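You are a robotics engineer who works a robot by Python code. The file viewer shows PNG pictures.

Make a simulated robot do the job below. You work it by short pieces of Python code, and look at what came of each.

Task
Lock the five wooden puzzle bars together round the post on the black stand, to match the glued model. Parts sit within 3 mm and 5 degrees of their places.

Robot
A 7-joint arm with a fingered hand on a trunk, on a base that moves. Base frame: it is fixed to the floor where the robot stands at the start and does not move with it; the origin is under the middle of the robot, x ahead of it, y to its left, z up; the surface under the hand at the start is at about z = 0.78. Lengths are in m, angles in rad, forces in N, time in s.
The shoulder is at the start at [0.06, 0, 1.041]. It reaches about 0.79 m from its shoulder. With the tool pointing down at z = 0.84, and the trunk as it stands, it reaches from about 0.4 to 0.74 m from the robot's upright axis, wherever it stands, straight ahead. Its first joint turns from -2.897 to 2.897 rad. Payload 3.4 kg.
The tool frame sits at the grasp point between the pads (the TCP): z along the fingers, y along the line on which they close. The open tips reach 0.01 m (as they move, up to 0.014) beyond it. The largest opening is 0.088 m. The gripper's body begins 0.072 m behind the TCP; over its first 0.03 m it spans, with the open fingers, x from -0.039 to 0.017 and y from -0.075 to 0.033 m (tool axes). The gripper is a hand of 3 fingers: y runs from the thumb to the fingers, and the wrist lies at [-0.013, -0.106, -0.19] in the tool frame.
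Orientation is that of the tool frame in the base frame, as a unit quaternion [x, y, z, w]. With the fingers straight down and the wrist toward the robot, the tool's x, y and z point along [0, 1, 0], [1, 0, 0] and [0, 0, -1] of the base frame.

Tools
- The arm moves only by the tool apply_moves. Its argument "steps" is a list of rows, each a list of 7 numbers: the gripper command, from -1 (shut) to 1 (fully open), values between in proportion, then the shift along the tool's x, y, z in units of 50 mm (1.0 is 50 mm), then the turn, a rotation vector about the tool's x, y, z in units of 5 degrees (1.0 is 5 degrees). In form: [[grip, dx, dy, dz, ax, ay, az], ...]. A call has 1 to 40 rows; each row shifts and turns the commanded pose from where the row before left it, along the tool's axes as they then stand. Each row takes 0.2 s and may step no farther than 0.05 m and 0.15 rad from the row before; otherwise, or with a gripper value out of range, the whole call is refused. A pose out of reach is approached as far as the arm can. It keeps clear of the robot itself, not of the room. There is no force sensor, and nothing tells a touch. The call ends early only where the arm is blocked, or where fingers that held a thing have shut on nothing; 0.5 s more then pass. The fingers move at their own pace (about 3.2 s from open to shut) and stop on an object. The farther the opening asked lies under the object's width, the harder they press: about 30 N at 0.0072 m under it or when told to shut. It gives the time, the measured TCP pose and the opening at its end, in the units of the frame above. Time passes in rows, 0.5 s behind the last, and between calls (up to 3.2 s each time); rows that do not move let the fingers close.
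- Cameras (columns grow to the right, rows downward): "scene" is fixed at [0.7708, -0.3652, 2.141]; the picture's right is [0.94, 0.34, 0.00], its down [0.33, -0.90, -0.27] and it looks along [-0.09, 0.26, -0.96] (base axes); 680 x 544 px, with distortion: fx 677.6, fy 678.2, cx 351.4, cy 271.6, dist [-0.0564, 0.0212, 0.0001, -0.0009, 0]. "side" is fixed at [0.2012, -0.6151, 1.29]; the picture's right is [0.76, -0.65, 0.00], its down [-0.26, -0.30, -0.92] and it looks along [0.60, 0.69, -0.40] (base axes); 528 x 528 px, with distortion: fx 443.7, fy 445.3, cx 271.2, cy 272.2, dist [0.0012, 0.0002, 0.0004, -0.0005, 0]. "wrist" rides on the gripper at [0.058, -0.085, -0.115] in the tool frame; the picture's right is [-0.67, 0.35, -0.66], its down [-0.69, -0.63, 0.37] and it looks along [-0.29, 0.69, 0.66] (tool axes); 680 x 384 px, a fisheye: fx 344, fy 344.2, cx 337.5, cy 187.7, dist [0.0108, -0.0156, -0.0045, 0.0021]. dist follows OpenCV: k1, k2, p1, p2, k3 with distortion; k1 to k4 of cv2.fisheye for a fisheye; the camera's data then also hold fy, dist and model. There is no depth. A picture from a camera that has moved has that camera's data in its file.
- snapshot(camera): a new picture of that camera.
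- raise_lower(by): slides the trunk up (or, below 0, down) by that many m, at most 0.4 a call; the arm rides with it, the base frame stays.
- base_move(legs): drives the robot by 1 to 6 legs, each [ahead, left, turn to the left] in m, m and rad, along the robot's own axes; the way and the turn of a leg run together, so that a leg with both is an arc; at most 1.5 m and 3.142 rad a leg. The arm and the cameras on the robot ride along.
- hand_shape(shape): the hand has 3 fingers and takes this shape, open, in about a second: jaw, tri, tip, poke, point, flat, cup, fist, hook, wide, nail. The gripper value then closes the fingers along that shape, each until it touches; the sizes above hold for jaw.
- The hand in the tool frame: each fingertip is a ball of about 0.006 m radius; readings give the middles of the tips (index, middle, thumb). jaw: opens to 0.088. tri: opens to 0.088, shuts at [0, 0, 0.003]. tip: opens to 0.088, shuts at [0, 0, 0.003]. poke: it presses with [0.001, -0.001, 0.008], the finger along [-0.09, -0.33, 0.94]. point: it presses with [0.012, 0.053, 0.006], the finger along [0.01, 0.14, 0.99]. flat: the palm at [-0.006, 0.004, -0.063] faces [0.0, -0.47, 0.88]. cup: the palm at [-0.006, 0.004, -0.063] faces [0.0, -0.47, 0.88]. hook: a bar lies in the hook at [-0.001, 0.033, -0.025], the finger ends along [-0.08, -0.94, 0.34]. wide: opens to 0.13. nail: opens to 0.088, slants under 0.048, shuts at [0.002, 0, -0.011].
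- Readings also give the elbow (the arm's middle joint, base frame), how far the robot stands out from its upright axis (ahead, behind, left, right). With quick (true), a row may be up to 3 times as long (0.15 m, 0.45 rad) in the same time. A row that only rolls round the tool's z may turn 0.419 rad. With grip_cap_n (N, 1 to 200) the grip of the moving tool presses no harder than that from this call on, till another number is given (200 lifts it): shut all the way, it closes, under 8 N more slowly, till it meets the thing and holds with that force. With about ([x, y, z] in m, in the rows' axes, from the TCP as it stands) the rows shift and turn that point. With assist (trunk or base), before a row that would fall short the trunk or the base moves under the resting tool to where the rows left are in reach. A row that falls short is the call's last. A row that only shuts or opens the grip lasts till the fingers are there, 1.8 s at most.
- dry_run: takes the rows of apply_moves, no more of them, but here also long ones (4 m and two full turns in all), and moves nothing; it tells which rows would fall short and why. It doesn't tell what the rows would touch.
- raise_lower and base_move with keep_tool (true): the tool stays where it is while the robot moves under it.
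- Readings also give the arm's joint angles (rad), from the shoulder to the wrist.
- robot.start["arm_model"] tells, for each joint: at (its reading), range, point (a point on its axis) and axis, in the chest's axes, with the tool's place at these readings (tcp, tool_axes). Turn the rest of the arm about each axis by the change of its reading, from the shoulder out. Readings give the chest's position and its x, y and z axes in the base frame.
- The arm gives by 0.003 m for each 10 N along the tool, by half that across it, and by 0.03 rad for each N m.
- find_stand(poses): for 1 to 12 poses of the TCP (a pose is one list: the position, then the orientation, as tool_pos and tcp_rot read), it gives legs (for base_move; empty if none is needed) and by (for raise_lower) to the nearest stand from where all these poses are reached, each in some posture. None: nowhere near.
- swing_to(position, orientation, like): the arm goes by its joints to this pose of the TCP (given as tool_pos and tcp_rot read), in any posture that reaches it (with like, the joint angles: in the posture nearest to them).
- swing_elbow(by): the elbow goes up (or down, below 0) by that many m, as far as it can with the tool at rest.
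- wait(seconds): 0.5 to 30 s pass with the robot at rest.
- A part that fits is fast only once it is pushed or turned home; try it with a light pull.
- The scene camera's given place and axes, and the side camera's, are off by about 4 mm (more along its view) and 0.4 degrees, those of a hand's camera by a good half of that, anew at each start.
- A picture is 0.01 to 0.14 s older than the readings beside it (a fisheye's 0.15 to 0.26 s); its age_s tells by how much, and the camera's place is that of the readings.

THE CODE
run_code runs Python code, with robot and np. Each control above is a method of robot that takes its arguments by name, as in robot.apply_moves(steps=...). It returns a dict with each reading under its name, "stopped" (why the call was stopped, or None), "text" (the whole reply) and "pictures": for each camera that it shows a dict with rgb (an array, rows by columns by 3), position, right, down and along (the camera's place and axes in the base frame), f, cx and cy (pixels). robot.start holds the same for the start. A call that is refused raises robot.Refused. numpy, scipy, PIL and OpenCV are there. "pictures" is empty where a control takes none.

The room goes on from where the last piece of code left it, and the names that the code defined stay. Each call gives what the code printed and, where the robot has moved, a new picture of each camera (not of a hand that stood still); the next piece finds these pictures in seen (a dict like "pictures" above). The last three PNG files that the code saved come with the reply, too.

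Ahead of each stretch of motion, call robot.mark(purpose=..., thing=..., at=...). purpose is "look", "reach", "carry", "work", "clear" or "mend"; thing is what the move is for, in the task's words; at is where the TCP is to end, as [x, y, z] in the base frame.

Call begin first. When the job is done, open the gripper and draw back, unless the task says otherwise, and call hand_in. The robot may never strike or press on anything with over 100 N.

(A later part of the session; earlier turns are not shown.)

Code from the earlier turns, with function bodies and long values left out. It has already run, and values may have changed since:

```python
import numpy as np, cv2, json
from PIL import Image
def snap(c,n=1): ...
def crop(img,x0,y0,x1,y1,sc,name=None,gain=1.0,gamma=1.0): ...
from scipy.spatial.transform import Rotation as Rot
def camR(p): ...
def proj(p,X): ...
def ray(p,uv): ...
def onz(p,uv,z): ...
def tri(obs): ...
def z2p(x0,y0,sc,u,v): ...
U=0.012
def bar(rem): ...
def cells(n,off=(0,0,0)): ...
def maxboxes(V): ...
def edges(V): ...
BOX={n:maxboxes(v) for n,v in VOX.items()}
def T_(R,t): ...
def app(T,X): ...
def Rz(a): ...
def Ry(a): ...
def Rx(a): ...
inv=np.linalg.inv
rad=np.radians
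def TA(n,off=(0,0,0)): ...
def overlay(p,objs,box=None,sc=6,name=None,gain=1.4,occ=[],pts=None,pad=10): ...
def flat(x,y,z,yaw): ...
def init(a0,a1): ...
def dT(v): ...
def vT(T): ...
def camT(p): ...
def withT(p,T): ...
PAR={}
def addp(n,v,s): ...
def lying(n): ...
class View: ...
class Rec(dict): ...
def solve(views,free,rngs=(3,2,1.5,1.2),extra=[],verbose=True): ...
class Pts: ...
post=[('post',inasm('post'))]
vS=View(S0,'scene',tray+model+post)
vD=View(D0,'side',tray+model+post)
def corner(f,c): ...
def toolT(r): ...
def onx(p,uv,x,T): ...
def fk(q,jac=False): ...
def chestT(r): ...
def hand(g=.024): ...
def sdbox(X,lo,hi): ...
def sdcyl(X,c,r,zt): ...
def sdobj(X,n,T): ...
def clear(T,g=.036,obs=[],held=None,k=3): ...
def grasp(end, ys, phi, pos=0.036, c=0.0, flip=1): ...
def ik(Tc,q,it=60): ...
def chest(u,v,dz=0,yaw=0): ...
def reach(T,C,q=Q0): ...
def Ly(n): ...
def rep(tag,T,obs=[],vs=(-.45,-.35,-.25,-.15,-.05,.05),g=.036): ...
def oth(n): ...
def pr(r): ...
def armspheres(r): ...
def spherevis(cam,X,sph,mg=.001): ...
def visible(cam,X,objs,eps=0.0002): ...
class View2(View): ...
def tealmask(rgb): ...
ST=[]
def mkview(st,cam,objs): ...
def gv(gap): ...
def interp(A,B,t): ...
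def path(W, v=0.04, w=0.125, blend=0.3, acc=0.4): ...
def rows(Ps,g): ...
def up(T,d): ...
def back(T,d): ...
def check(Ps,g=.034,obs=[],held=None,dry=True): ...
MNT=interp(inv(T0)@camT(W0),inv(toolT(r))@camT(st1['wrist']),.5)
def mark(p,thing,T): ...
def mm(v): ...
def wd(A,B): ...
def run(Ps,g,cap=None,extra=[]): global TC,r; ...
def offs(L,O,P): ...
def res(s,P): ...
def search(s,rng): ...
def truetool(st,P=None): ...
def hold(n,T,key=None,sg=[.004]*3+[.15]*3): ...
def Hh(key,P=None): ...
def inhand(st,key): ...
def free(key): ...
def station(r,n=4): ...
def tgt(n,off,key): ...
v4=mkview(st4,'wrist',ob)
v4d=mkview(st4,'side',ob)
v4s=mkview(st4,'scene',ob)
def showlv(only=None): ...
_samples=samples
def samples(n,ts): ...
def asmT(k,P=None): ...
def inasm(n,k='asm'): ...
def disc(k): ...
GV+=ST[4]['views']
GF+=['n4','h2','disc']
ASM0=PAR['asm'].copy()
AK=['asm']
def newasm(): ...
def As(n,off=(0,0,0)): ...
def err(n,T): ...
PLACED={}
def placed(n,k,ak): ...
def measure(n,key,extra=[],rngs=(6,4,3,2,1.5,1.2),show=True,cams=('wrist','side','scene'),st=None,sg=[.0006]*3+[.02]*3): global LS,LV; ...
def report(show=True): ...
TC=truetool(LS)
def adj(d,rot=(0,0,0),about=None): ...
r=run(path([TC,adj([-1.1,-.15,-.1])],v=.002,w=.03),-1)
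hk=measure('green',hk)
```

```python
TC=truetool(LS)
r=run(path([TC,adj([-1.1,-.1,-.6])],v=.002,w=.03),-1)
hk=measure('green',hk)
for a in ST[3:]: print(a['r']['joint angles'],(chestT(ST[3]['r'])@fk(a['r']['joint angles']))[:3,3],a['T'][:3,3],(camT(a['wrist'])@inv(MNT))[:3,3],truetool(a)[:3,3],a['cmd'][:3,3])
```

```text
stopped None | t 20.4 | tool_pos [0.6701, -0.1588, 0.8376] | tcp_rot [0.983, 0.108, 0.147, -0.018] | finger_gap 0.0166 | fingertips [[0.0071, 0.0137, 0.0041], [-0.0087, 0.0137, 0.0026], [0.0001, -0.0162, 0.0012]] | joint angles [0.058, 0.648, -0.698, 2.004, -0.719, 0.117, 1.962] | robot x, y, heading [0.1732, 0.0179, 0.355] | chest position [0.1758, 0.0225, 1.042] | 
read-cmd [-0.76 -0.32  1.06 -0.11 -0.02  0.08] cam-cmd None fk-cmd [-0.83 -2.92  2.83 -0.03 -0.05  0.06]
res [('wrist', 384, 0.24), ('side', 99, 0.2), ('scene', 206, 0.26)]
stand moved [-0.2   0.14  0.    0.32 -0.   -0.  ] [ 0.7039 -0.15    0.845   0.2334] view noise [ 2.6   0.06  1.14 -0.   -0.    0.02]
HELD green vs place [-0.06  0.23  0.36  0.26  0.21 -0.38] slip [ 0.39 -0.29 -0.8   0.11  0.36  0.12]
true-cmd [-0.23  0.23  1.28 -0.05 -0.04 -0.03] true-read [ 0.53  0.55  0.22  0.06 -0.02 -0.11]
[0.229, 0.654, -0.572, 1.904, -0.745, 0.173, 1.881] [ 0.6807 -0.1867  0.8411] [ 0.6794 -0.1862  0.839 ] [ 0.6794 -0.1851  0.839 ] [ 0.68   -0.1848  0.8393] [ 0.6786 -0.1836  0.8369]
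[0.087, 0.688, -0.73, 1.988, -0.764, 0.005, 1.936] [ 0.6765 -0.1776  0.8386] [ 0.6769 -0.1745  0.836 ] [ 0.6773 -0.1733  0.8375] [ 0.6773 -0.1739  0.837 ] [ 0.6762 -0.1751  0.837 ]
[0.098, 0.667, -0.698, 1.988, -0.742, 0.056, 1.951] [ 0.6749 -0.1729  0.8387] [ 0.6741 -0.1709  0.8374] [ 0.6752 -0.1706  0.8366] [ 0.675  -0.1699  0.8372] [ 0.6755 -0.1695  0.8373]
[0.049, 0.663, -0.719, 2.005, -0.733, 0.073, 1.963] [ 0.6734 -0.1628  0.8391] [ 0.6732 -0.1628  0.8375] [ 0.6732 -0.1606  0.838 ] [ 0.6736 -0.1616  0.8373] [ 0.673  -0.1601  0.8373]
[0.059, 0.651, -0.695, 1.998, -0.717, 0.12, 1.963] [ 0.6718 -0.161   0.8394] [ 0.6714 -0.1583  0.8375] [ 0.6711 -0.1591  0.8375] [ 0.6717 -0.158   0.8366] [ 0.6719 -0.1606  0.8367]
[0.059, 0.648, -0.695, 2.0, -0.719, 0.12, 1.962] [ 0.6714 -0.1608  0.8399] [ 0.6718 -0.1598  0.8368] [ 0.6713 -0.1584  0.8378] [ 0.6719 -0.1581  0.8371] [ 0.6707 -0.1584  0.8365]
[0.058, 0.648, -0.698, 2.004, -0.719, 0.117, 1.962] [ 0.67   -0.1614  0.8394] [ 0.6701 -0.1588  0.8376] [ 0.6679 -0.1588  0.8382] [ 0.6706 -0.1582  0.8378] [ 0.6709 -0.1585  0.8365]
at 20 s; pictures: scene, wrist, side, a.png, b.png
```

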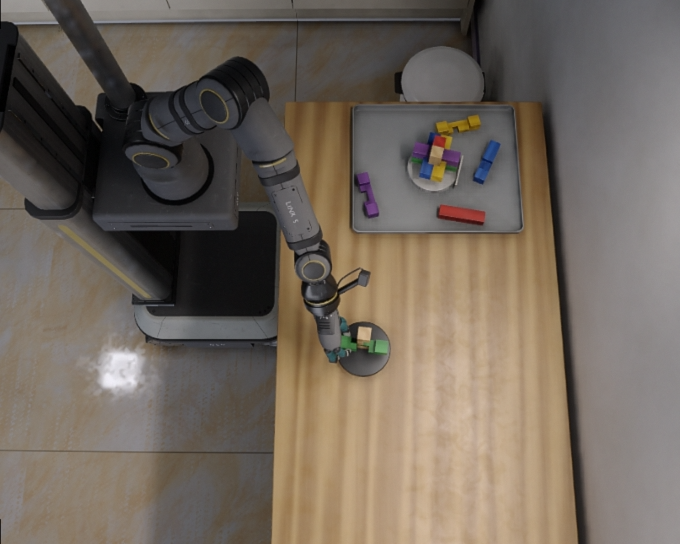

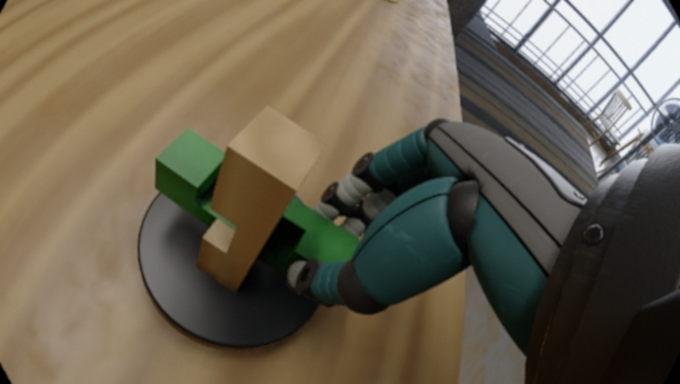

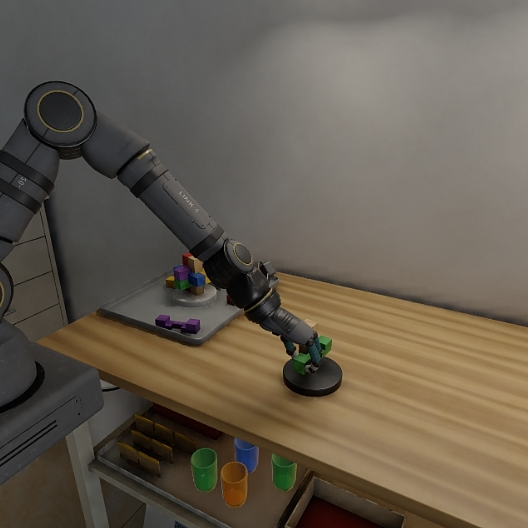

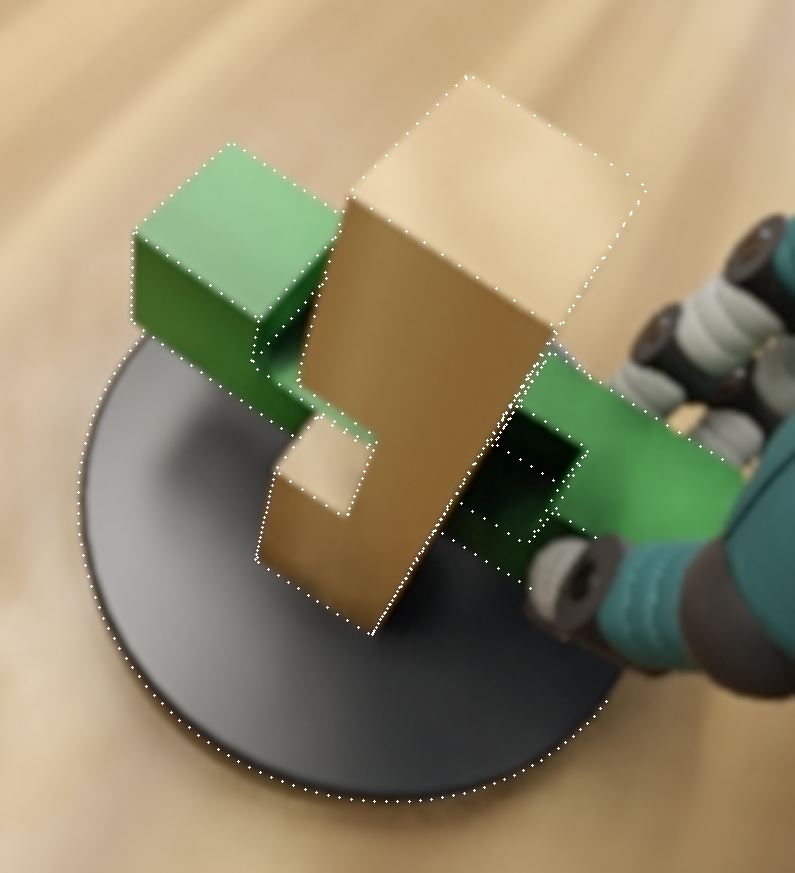

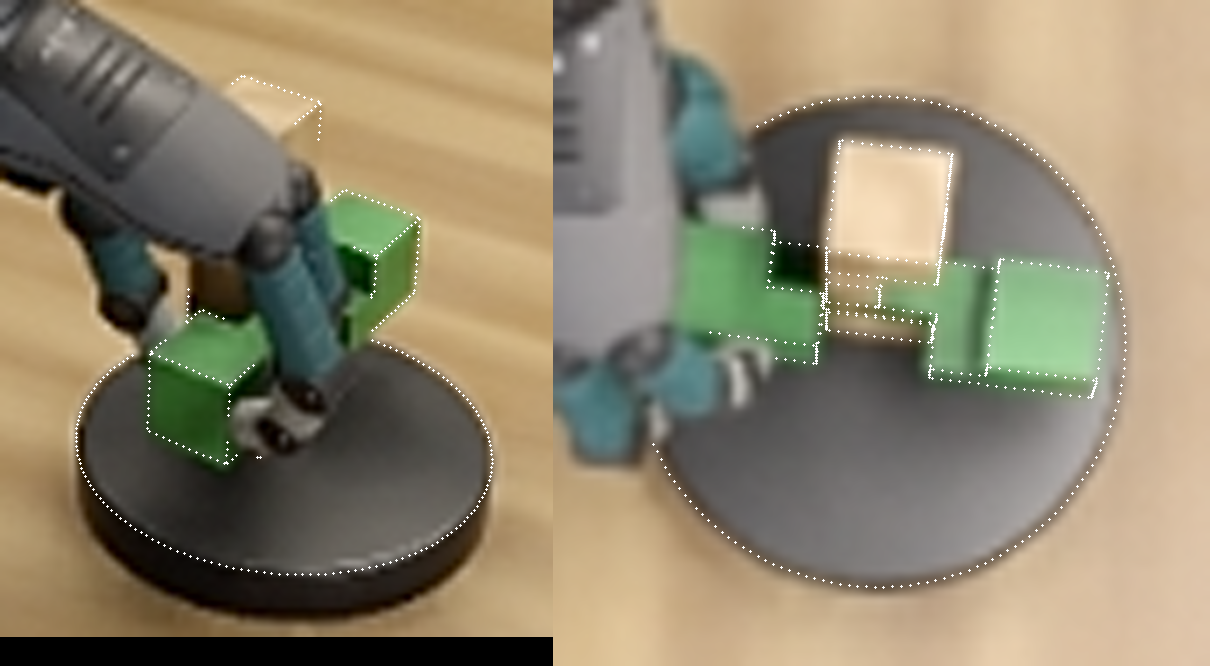

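```python
TC=truetool(LS)
PLACED['green']=hold('green',inv(asmT(AK[-1]))@TC@Hh(hk))
mark('clear','green puzzle bar',up(TC,.05))
r=run([TC,TC],gv(.034))
measure(None,None,sg=[.002]*3+[.08]*3)
```

```text
stopped None | t 21.7 | tool_pos [0.6698, -0.1588, 0.8374] | tcp_rot [0.983, 0.108, 0.147, -0.018] | finger_gap 0.0331 | fingertips [[0.0054, 0.0228, 0.0024], [-0.0102, 0.0227, 0.0032], [0.0001, -0.0236, 0.0032]] | joint angles [0.058, 0.648, -0.698, 2.005, -0.719, 0.115, 1.962] | robot x, y, heading [0.1732, 0.0179, 0.355] | chest position [0.1757, 0.0226, 1.042] | 
read-cmd [-0.83 -0.55 -0.42 -0.06  0.02  0.11] cam-cmd None fk-cmd [-0.77 -2.82  1.37  0.07 -0.04  0.14]
res [('wrist', 386, 0.27), ('side', 103, 0.15), ('scene', 206, 0.22)]
stand moved [ 0.21  0.21  0.    0.05  0.   -0.  ] [ 0.7041 -0.1498  0.845   0.2343] view noise [ 1.89 -0.14  1.02 -0.01  0.01  0.01]
green vs place [-0.97 -0.84 -0.69  4.31 -0.06 -0.34]
true-cmd [-0.96  0.1  -0.33  0.02 -0.02  0.04] true-read [-0.13  0.65  0.09  0.09 -0.04 -0.06]
at 22 s; pictures: scene, wrist, side, a.png, b.png
```

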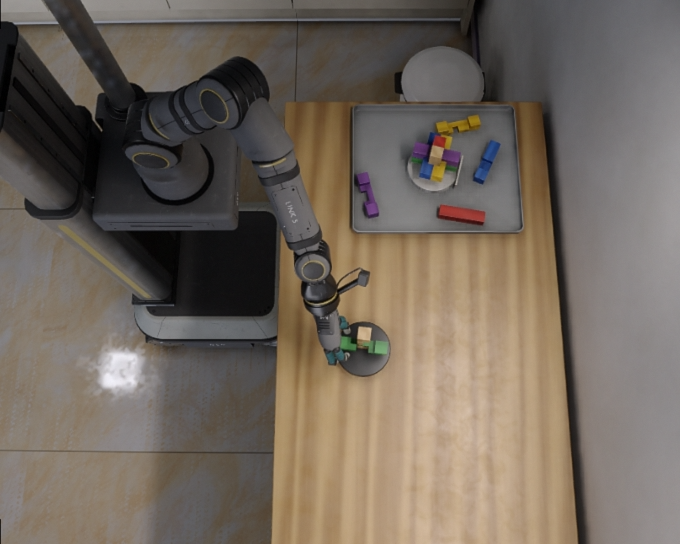

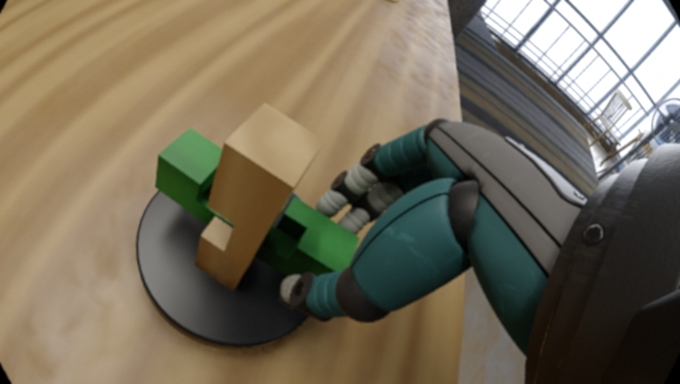

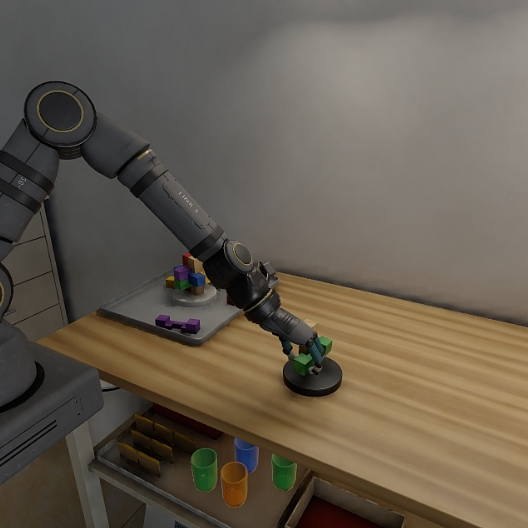

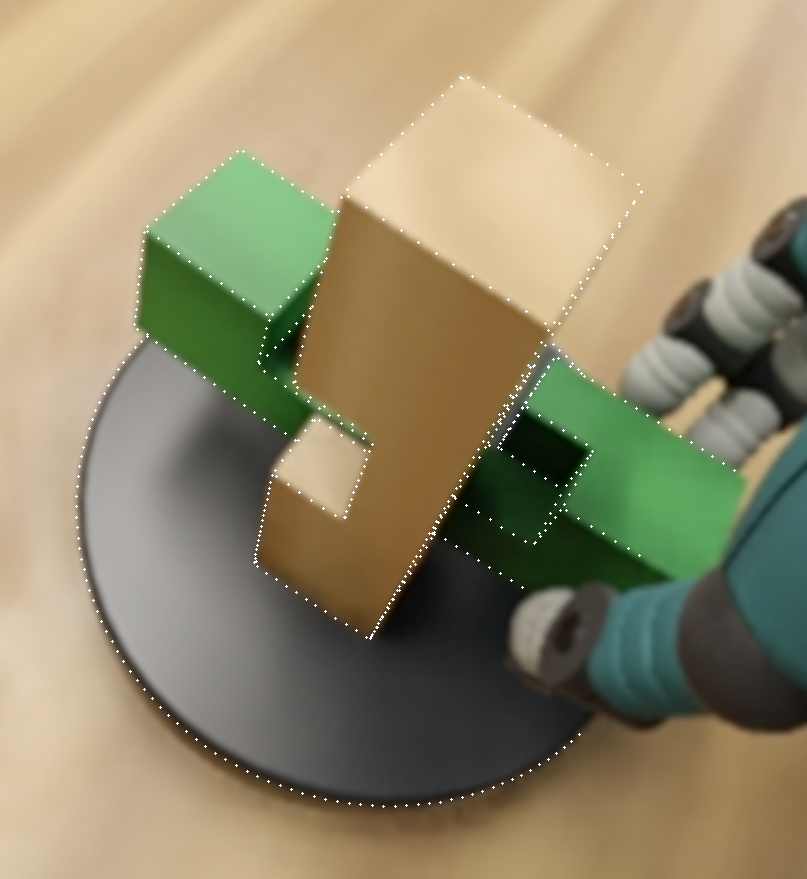

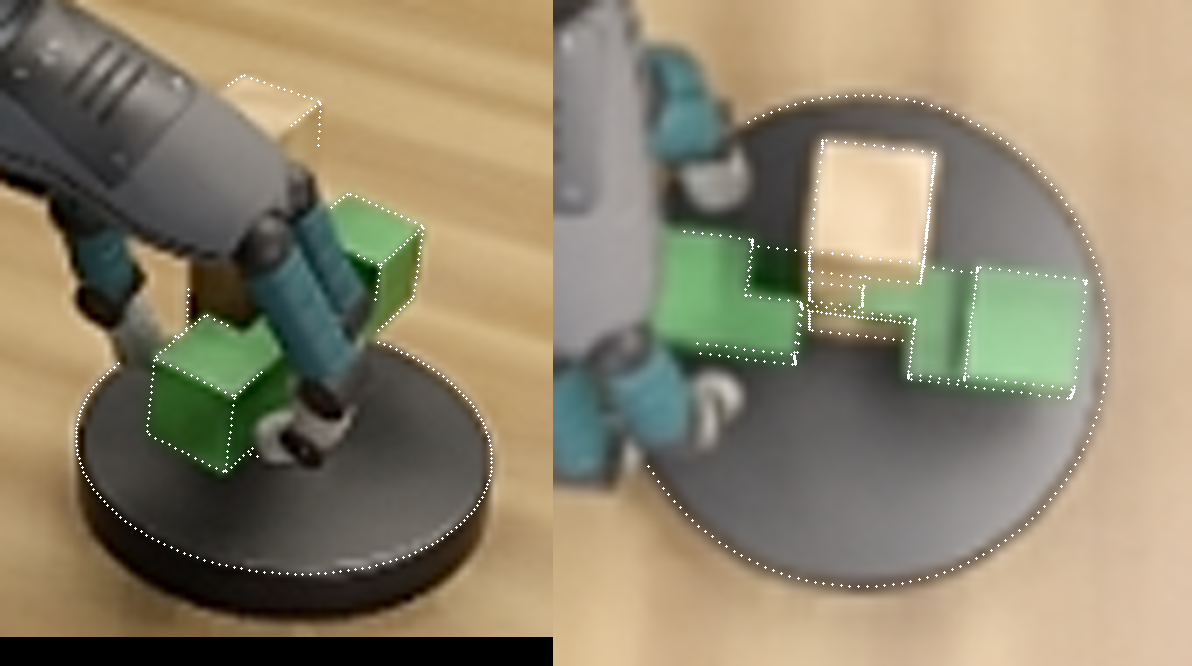

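```python
CL=.00025;PAR['cl']=np.ones(4)*CL
TC=truetool(LS);A=asmT(AK[-1])
Rp=Rx(rad(10))@grasp(-1,-1,5)[:3,:3];TH=np.array([0,-.0499,.0013])
def thumbat(p): return asmT(AK[-1])@T_(Rp,np.array(p)/1000-Rp@TH)
def OBS(): return [(m,asmT(AK[-1])@Hh(k)) for m,k in PLACED.items()]
W=[TC,up(TC,[-.004,-.001,.032]),thumbat([-22,-30,20]),thumbat([0,-20,-18])]
Ps=path(W,v=.018,blend=.4)
for g in(.034,.06,.088): check(Ps,g,OBS(),dry=False)
print(clear(thumbat([0,-7,-18]),.088,OBS()))
Pn,Rr=hand(.088);d=sdobj(app(thumbat([0,-7,-18]),Pn),'post',As('post'))-Rr;print([(Pn[i].round(3),round(d[i]*1000,1)) for i in np.argsort(d)[:12]])
print(reach(thumbat([0,-7,-18]),chestT(r),np.array(r['joint angles'])))
```

```text
10 rows; clearance 4gr 4gr 7gr 14gr 14gr 15gr 23gr 32gr 27gr 22gr 18st
10 rows; clearance 17gr 17gr 18gr 17po 14gr 13po 15gr 21gr 18gr 16gr 16gr
10 rows; clearance 23po 24po 26po 21po 14po 11po 11po 11gr 4gr 6gr 6gr
[(0, 'green'), (0, 'post'), (21, 'table')]
[(array([ 0.   , -0.05 ,  0.002]), np.float64(1.8)), (array([ 0.   , -0.049, -0.   ]), np.float64(2.3)), (array([ 0.   , -0.049, -0.003]), np.float64(2.5)), (array([ 0.   , -0.048, -0.005]), np.float64(3.3)), (array([ 0.   , -0.047, -0.007]), np.float64(4.4)), (array([ 0.   , -0.045, -0.014]), np.float64(5.5)), (array([ 0.   , -0.046, -0.009]), np.float64(5.5)), (array([ 0.   , -0.046, -0.012]), np.float64(6.6)), (array([ 0.   , -0.044, -0.017]), np.float64(7.1)), (array([ 0.   , -0.045, -0.014]), np.float64(7.7)), (array([ 0.001, -0.043, -0.02 ]), np.float64(8.7)), (array([ 0.001, -0.042, -0.023]), np.float64(10.4))]
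(1.13, array([ 0.4596,  0.8711, -0.4173,  1.4334, -0.0726,  0.5556,  1.0957]))
at 22 s; pictures: none, as the robot has not moved
```

```python
W=[TC,up(TC,[-.004,-.001,.032]),thumbat([-20,-32,20]),thumbat([0,-27,-17]),thumbat([0,-12,-18])]
Ps=path(W,v=[.018,.02,.018,.008],blend=.4);check(Ps,.088,OBS(),dry=False)
mark('mend','green puzzle bar',thumbat([0,-6,-18]))
r=run(Ps,1)
measure(None,None)
def tipsA(): return (app(inv(asmT(AK[-1]))@truetool(LS),r['fingertips'])*1000).round(1)
print(tipsA())
def zoom(name='c.png',X=None,h=.07,pts=None,gain=1.4):
    X=asmT(AK[-1])[:3,3] if X is None else X;ims=[]
    for c in('side','scene'):
        p=withT(LS[c],camT(LS[c])@dT(PAR[c]));u=proj(p,X);k=int(h/np.linalg.norm(X-p['position'])*p['f']);x0,y0=max(0,int(u[0])-k),max(0,int(u[1])-k)
        im=crop(p['rgb'],x0,y0,x0+2*k,y0+2*k,10,None,gain,.8).copy()
        if pts is not None:
            for q in (proj(p,pts)-[x0,y0]+.5)*10-.5: cv2.circle(im,(int(q[0]),int(q[1])),3,(255,0,0),-1)
        ims.append(cv2.resize(im,(680,680)))
    Image.fromarray(np.hstack(ims)).save(name)
zoom(pts=app(truetool(LS),r['fingertips']))
```

```text
11 rows; clearance 23po 24po 27po 19po 12po 9po 13gr 11gr 10gr 7gr 4gr 4gr
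stopped None | t 24.7 | tool_pos [0.7175, -0.2123, 0.8182] | tcp_rot [0.989, 0.113, 0.031, -0.091] | finger_gap 0.0875 | fingertips [[0.0055, 0.0485, 0.0019], [-0.0102, 0.0497, 0.0039], [0.0004, -0.0502, 0.0007]] | joint angles [0.663, 0.845, -0.145, 1.401, -0.414, 0.6, 1.29] | robot x, y, heading [0.1732, 0.0179, 0.355] | chest position [0.1759, 0.0223, 1.042] | 
read-cmd [-0.72 -2.82 -1.36 -0.09  0.21  0.07] cam-cmd None fk-cmd [ 0.58 -3.39  1.16 -0.08  0.24  0.08]
res [('wrist', 213, 0.15), ('side', 157, 0.18), ('scene', 61, 0.25)]
stand moved [ 0.25 -0.11 -0.01  0.24  0.01  0.  ] [ 0.7043 -0.1499  0.8449  0.2386] view noise [-0.5  -0.49  0.41 -0.06  0.04 -0.01]
green vs place [-1.08 -0.5  -0.73  3.93  0.02 -0.66]
true-cmd [-0.15  0.19 -0.45 -0.2   0.36  0.12] true-read [ 0.57  3.01  0.91 -0.11  0.14  0.05]
[[   4.8 -108.5  -35.6]
 [ -10.7 -109.1  -39. ]
 [  -0.1  -11.4  -17.9]]
at 25 s; pictures: scene, wrist, side, a.png, b.png, c.png
```

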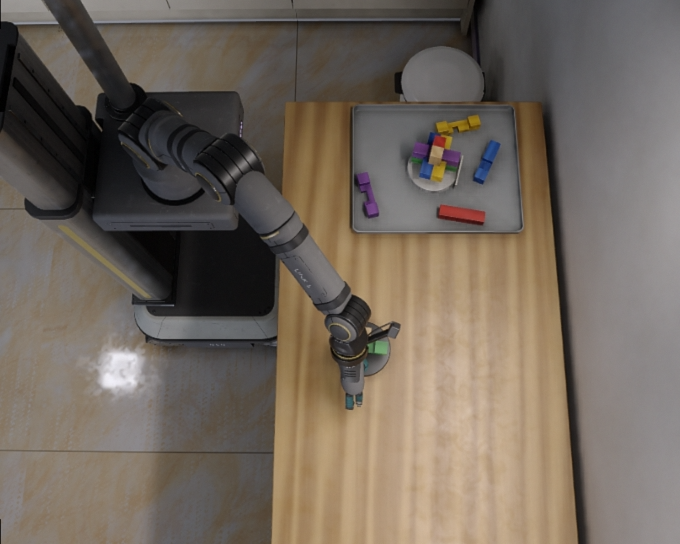

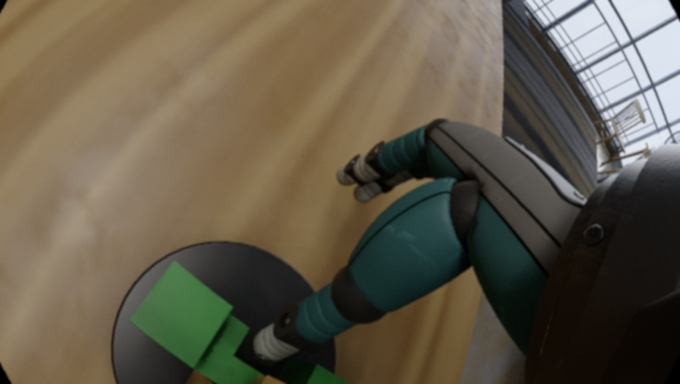

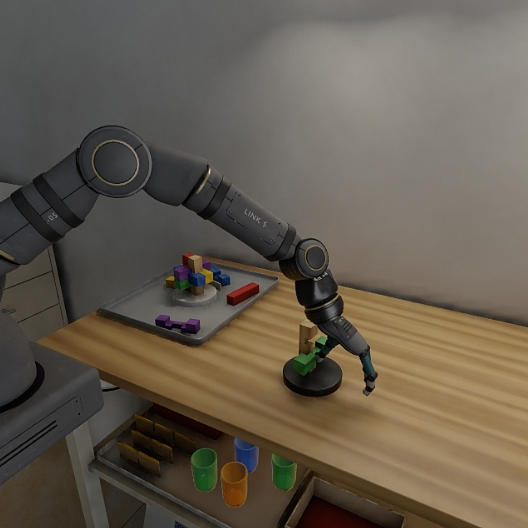

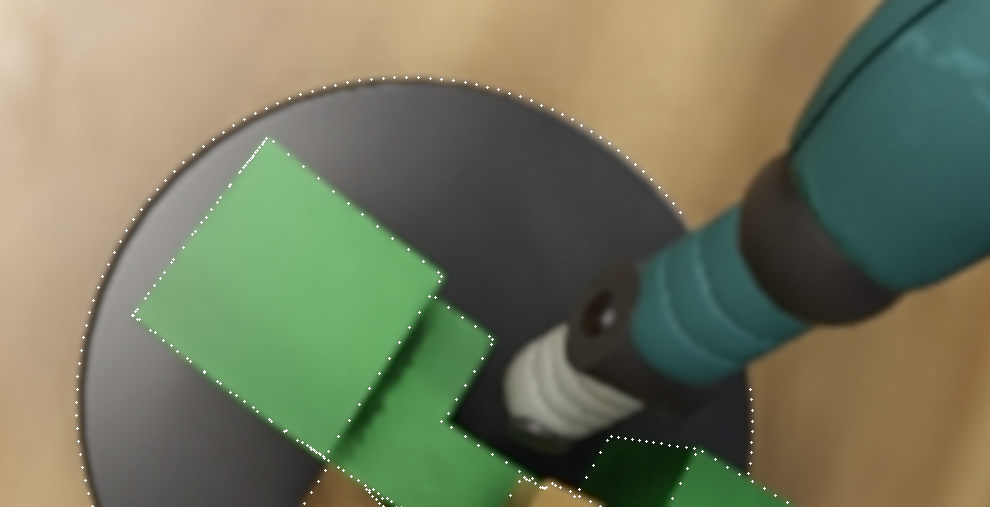

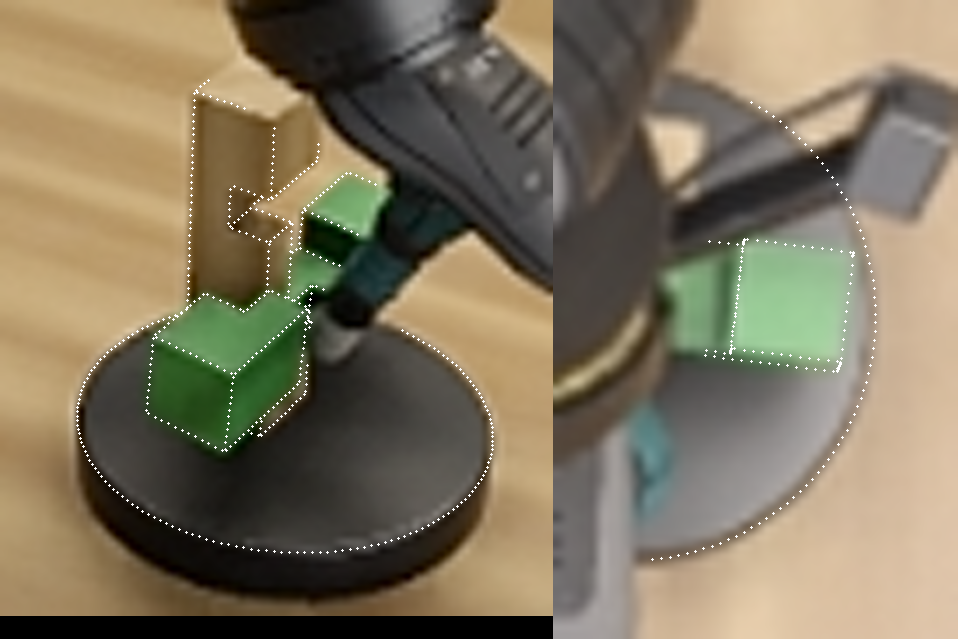

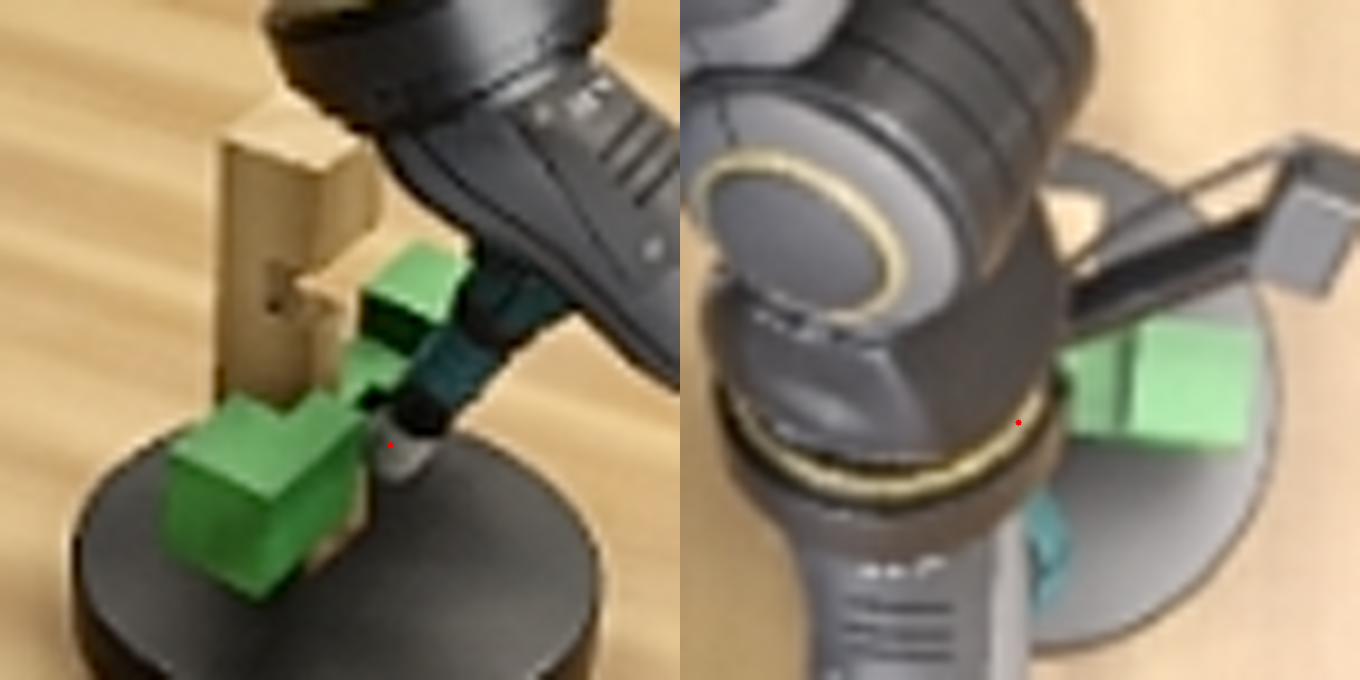

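```python
TC=truetool(LS)
mark('work','green puzzle bar',adj([0,5.8,0]))
r=run([TC,adj([0,2.5,0]),adj([0,4,0]),adj([0,5,0]),adj([0,5.8,0])],1)
measure(None,None,sg=[.002]*3+[.08]*3);print(tipsA())
```

```text
stopped None | t 25.9 | tool_pos [0.7167, -0.2053, 0.8185] | tcp_rot [0.989, 0.113, 0.031, -0.091] | finger_gap 0.0868 | fingertips [[0.0055, 0.0485, 0.0019], [-0.0102, 0.0497, 0.0039], [0.0004, -0.0502, 0.0007]] | joint angles [0.649, 0.833, -0.15, 1.422, -0.417, 0.595, 1.302] | robot x, y, heading [0.1732, 0.0179, 0.355] | chest position [0.1759, 0.0222, 1.042] | 
read-cmd [ 0.   -1.65 -0.61  0.11 -0.14 -0.05] cam-cmd None fk-cmd [ 0.83 -3.79  1.91  0.15 -0.1   0.05]
res [('wrist', 243, 0.17), ('side', 146, 0.19), ('scene', 58, 0.2)]
stand moved [ 0.06  0.08 -0.01 -0.05  0.02  0.01] [ 0.7044 -0.1498  0.8449  0.2376] view noise [ 0.34 -0.46 -0.65 -0.11  0.08 -0.03]
green vs place [-1.25 -0.45 -0.77  1.8   0.05 -0.58]
true-cmd [ 0.34 -0.91  0.33  0.02 -0.03 -0.05] true-read [ 0.33  0.74  0.95 -0.09  0.12 -0.01]
[[   4.9 -103.8  -35.2]
 [ -10.6 -104.3  -38.6]
 [   0.    -6.6  -17.5]]
at 26 s; pictures: scene, wrist, side, a.png, b.png
```

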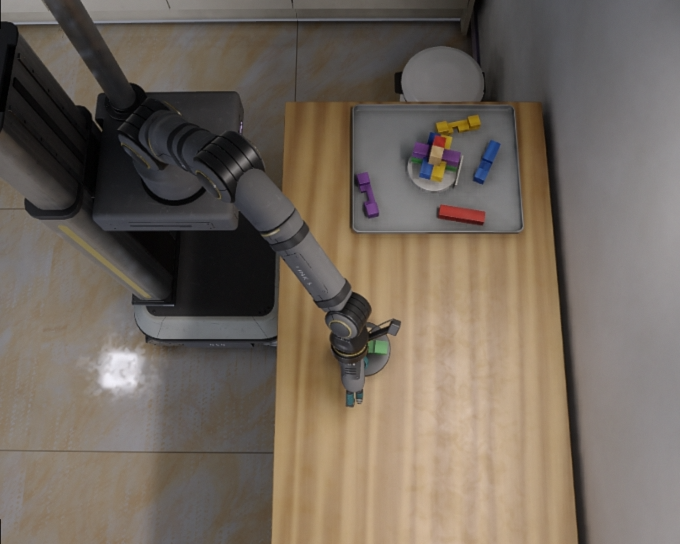

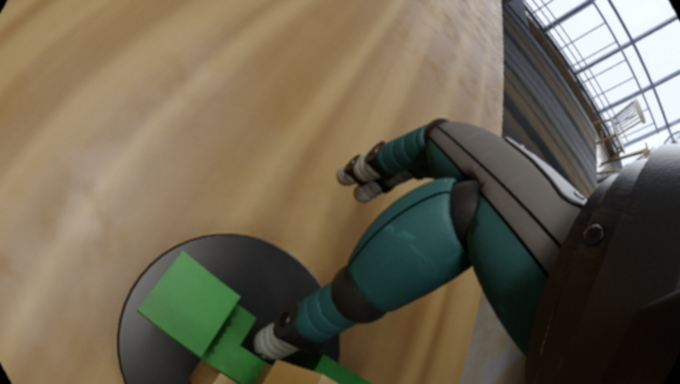

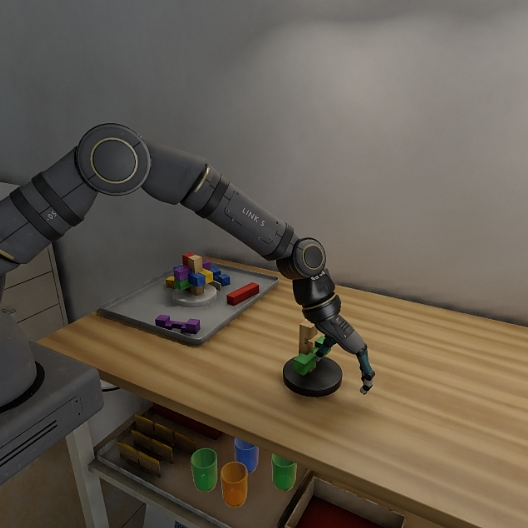

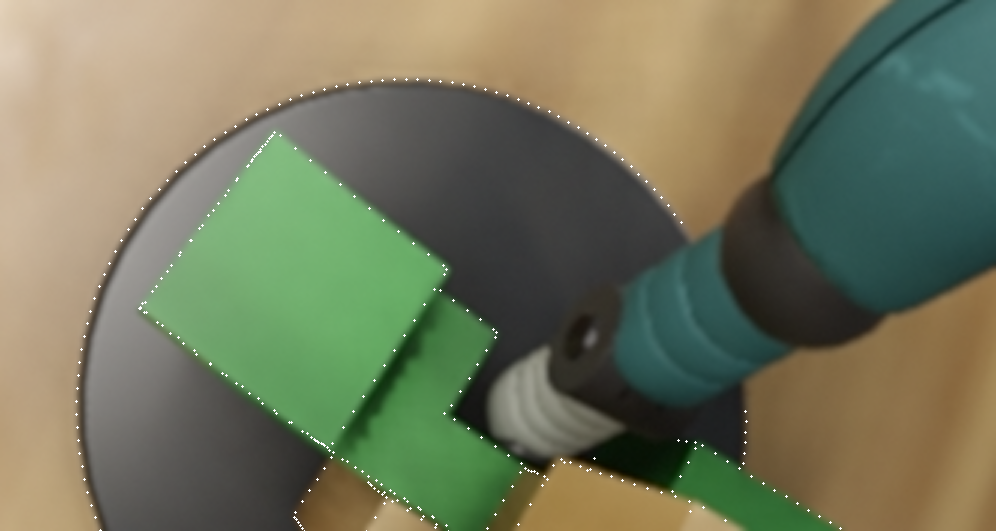

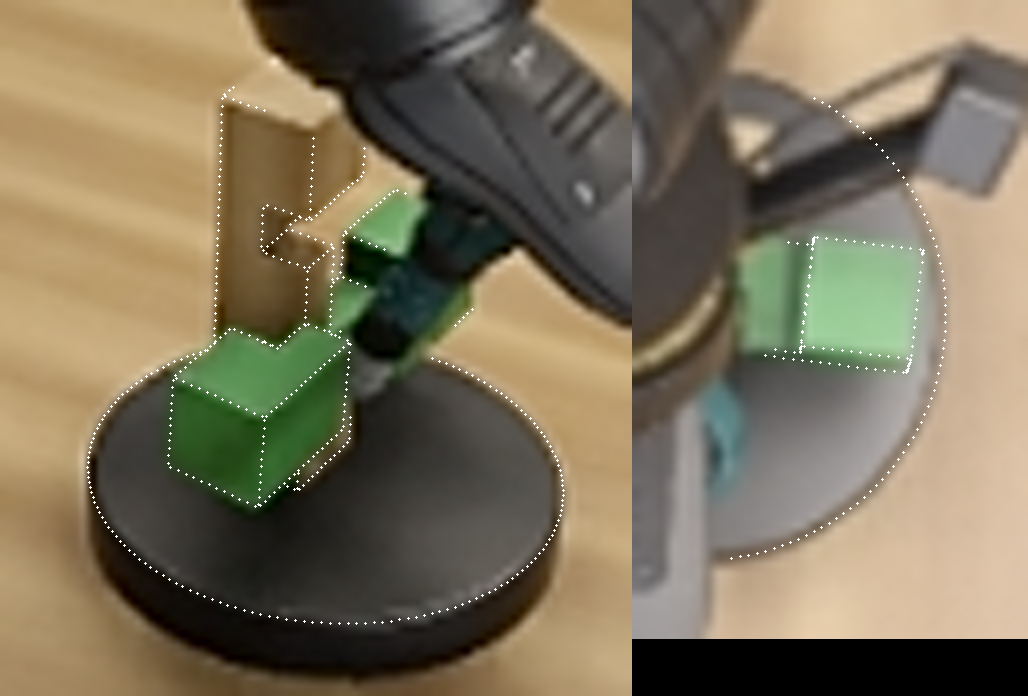

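```python
TC=truetool(LS)
r=run([TC,adj([0,.7,0]),adj([0,1.3,0])],1)
measure(None,None,sg=[.002]*3+[.08]*3);print(tipsA())
```

```text
stopped None | t 26.6 | tool_pos [0.716, -0.2044, 0.8186] | tcp_rot [0.989, 0.113, 0.031, -0.091] | finger_gap 0.0858 | fingertips [[0.0055, 0.0485, 0.0019], [-0.0102, 0.0497, 0.0039], [0.0, -0.0484, 0.0017]] | joint angles [0.646, 0.829, -0.152, 1.431, -0.417, 0.592, 1.306] | robot x, y, heading [0.1732, 0.0179, 0.355] | chest position [0.1759, 0.0221, 1.042] | 
read-cmd [-0.73 -1.1  -0.85  0.09 -0.12  0.01] cam-cmd None fk-cmd [-0.53 -3.01  1.07  0.22 -0.04  0.01]
res [('wrist', 240, 0.15), ('side', 151, 0.17), ('scene', 60, 0.21)]
stand moved [-0.01  0.01 -0.01 -0.15  0.01 -0.01] [ 0.7044 -0.1498  0.8449  0.235 ] view noise [ 0.05  0.12 -0.28 -0.08  0.   -0.01]
green vs place [-1.17 -0.4  -0.65  1.27 -0.14 -0.51]
true-cmd [-0.74  0.14 -0.39  0.06 -0.01 -0.09] true-read [-0.01  1.24  0.45 -0.03  0.11 -0.1 ]
[[   4.4 -102.2  -35.7]
 [ -11.1 -102.7  -39.1]
 [  -0.9   -6.7  -19.2]]
at 27 s; pictures: scene, wrist, side, a.png, b.png
```

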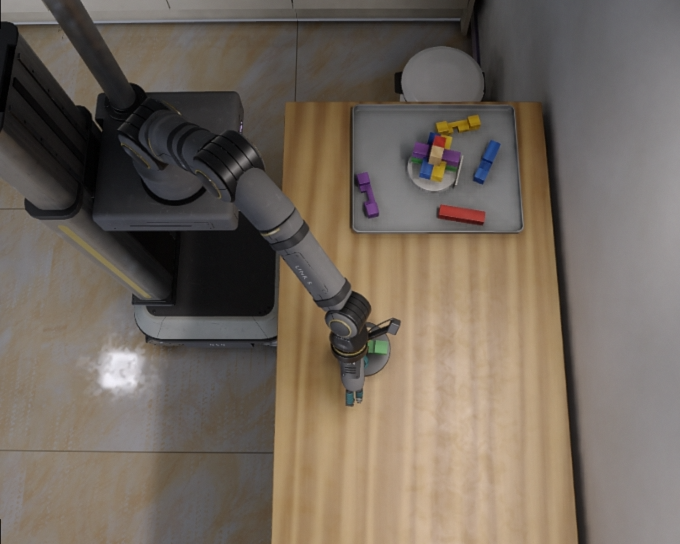

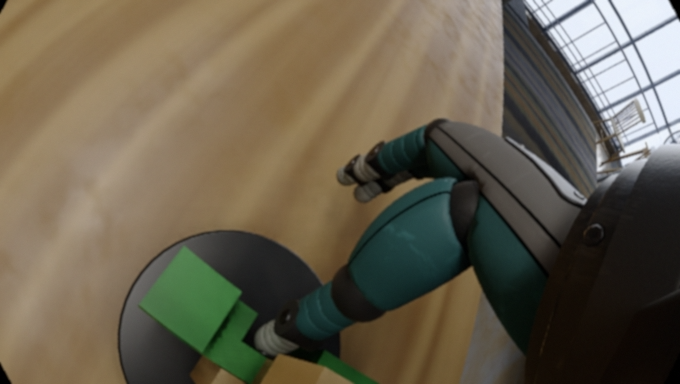

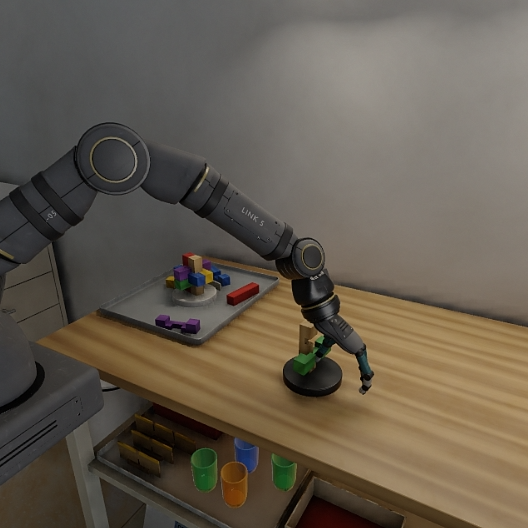

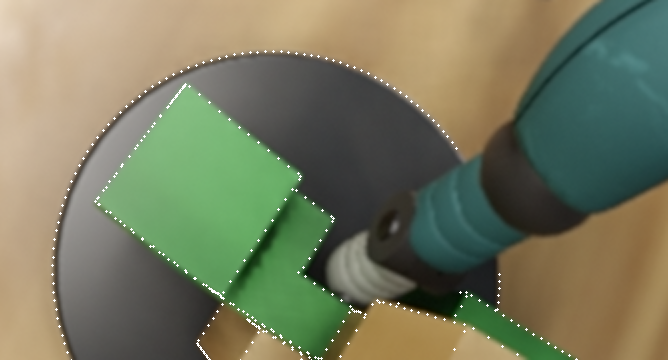

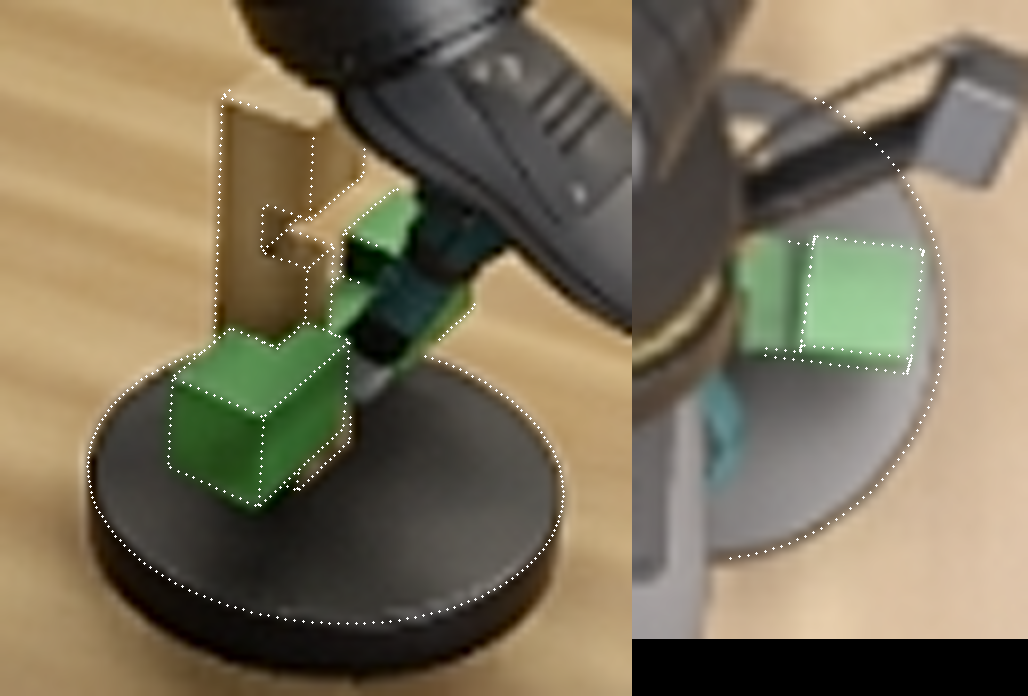

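```python
TC=truetool(LS)
r=run([TC,adj([0,.8,.2]),adj([0,1.5,.4]),adj([0,2.2,.6])],1)
measure(None,None,sg=[.002]*3+[.08]*3);print(tipsA())
```

```text
stopped None | t 27.8 | tool_pos [0.7143, -0.2027, 0.8193] | tcp_rot [0.989, 0.113, 0.031, -0.09] | finger_gap 0.0853 | fingertips [[0.0055, 0.0485, 0.0019], [-0.0102, 0.0497, 0.0039], [0.0014, -0.0514, 0.0003]] | joint angles [0.665, 0.824, -0.12, 1.44, -0.464, 0.595, 1.34] | robot x, y, heading [0.1732, 0.0179, 0.355] | chest position [0.1752, 0.0233, 1.0418] | 
read-cmd [-1.18 -1.68 -0.35 -0.08 -0.12  0.09] cam-cmd None fk-cmd [-1.07 -2.5  -0.38  0.04  0.05  0.11]
res [('wrist', 212, 0.16), ('side', 150, 0.17), ('scene', 62, 0.26)]
stand moved [-0.81  4.17 -0.    1.38  0.01  0.01] [ 0.7036 -0.1456  0.8449  0.259 ] view noise [ 0.17 -0.7   0.56 -0.04  0.06 -0.01]
green vs place [-1.33  0.39  0.07 -0.14 -1.94 -0.65]
true-cmd [-0.34  0.22 -0.31 -0.1   0.07  0.11] true-read [ 0.83  1.9   0.04 -0.02  0.19  0.02]
[[   1.5 -104.   -35.4]
 [ -14.  -104.2  -38.8]
 [  -0.3   -5.7  -17. ]]
at 28 s; pictures: scene, wrist, side, a.png, b.png
```

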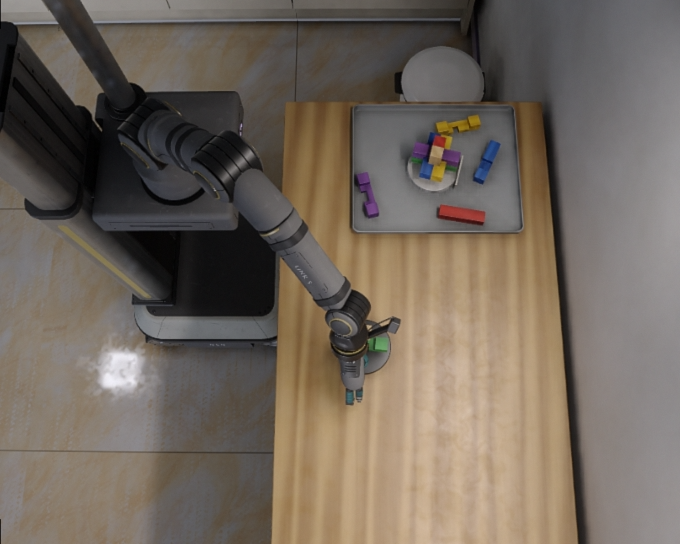

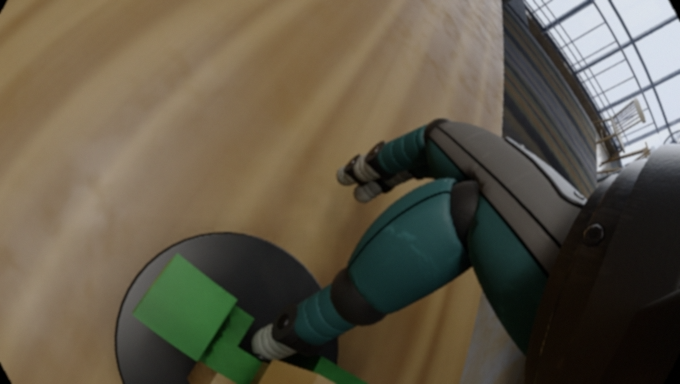

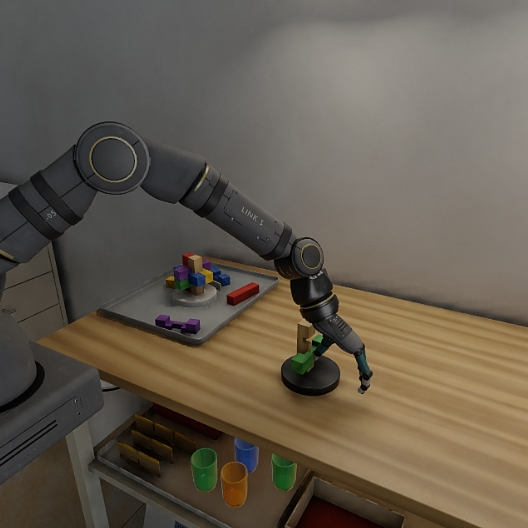

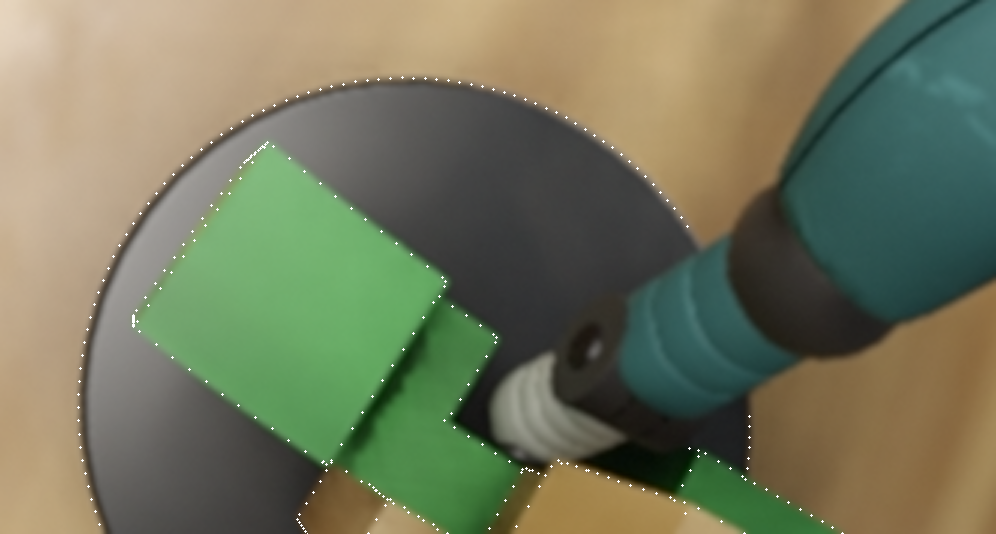

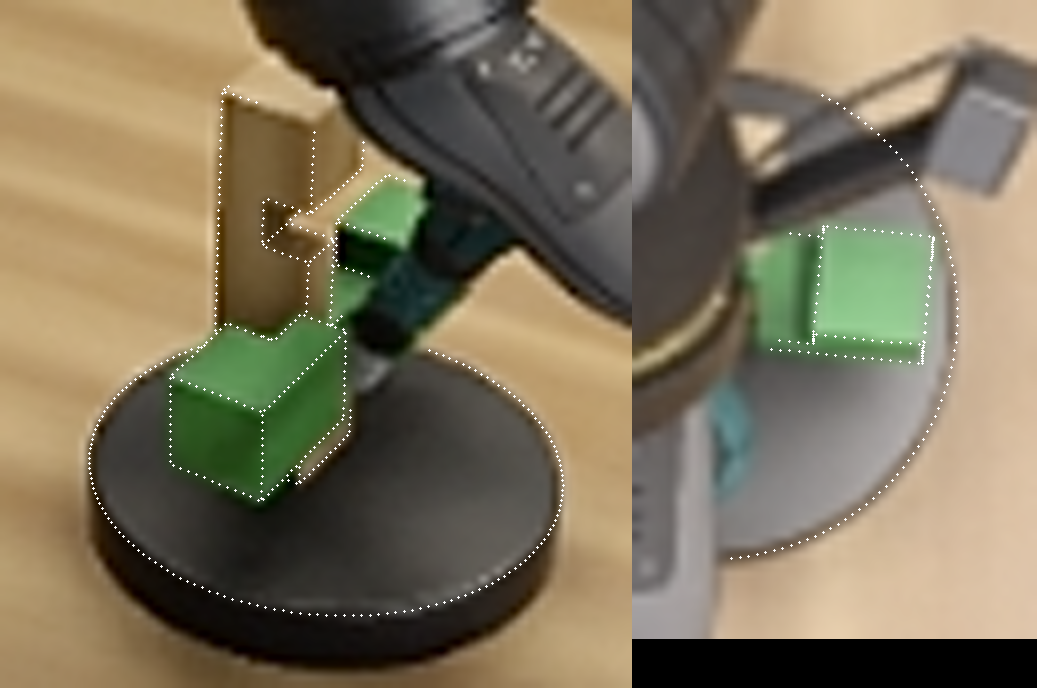

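```python
TC=truetool(LS)
mark('clear','green puzzle bar',adj([0,-14,8]))
r=run([TC,adj([0,-.3,-.6]),adj([0,-1,-1]),adj([0,-2,-1]),adj([0,-5,0]),adj([0,-10,3]),adj([0,-14,8])],1)
measure(None,None,sg=[.002]*3+[.08]*3);print(tipsA())
```

```text
stopped None | t 29.5 | tool_pos [0.7191, -0.2165, 0.8286] | tcp_rot [0.989, 0.113, 0.031, -0.091] | finger_gap 0.0814 | fingertips [[0.0055, 0.0485, 0.0019], [-0.0102, 0.0497, 0.0039], [-0.0001, -0.0503, 0.0013]] | joint angles [0.702, 0.834, -0.101, 1.384, -0.447, 0.628, 1.29] | robot x, y, heading [0.1732, 0.0179, 0.355] | chest position [0.1751, 0.0235, 1.0418] | 
read-cmd [ 0.38 -2.17  1.26  0.13 -0.18 -0.02] cam-cmd None fk-cmd [ 0.22 -1.78  1.53  0.19 -0.1   0.03]
res [('wrist', 166, 0.15), ('side', 174, 0.18), ('scene', 54, 0.3)]
stand moved [ 0.01  0.05 -0.   -0.65  0.    0.  ] [ 0.7036 -0.1456  0.8449  0.2477] view noise [ 0.19 -1.2   1.11 -0.03  0.03 -0.  ]
green vs place [-1.2  -0.65 -0.47  3.06 -0.07  0.13]
true-cmd [ 0.29  0.43  1.65  0.02 -0.07 -0.08] true-read [-0.09  2.6   0.39 -0.11  0.11 -0.06]
[[   3.2 -117.6  -25.7]
 [ -12.3 -118.   -29.1]
 [  -1.1  -20.3   -8.6]]
at 33 s; pictures: scene, wrist, side, a.png, b.png
```

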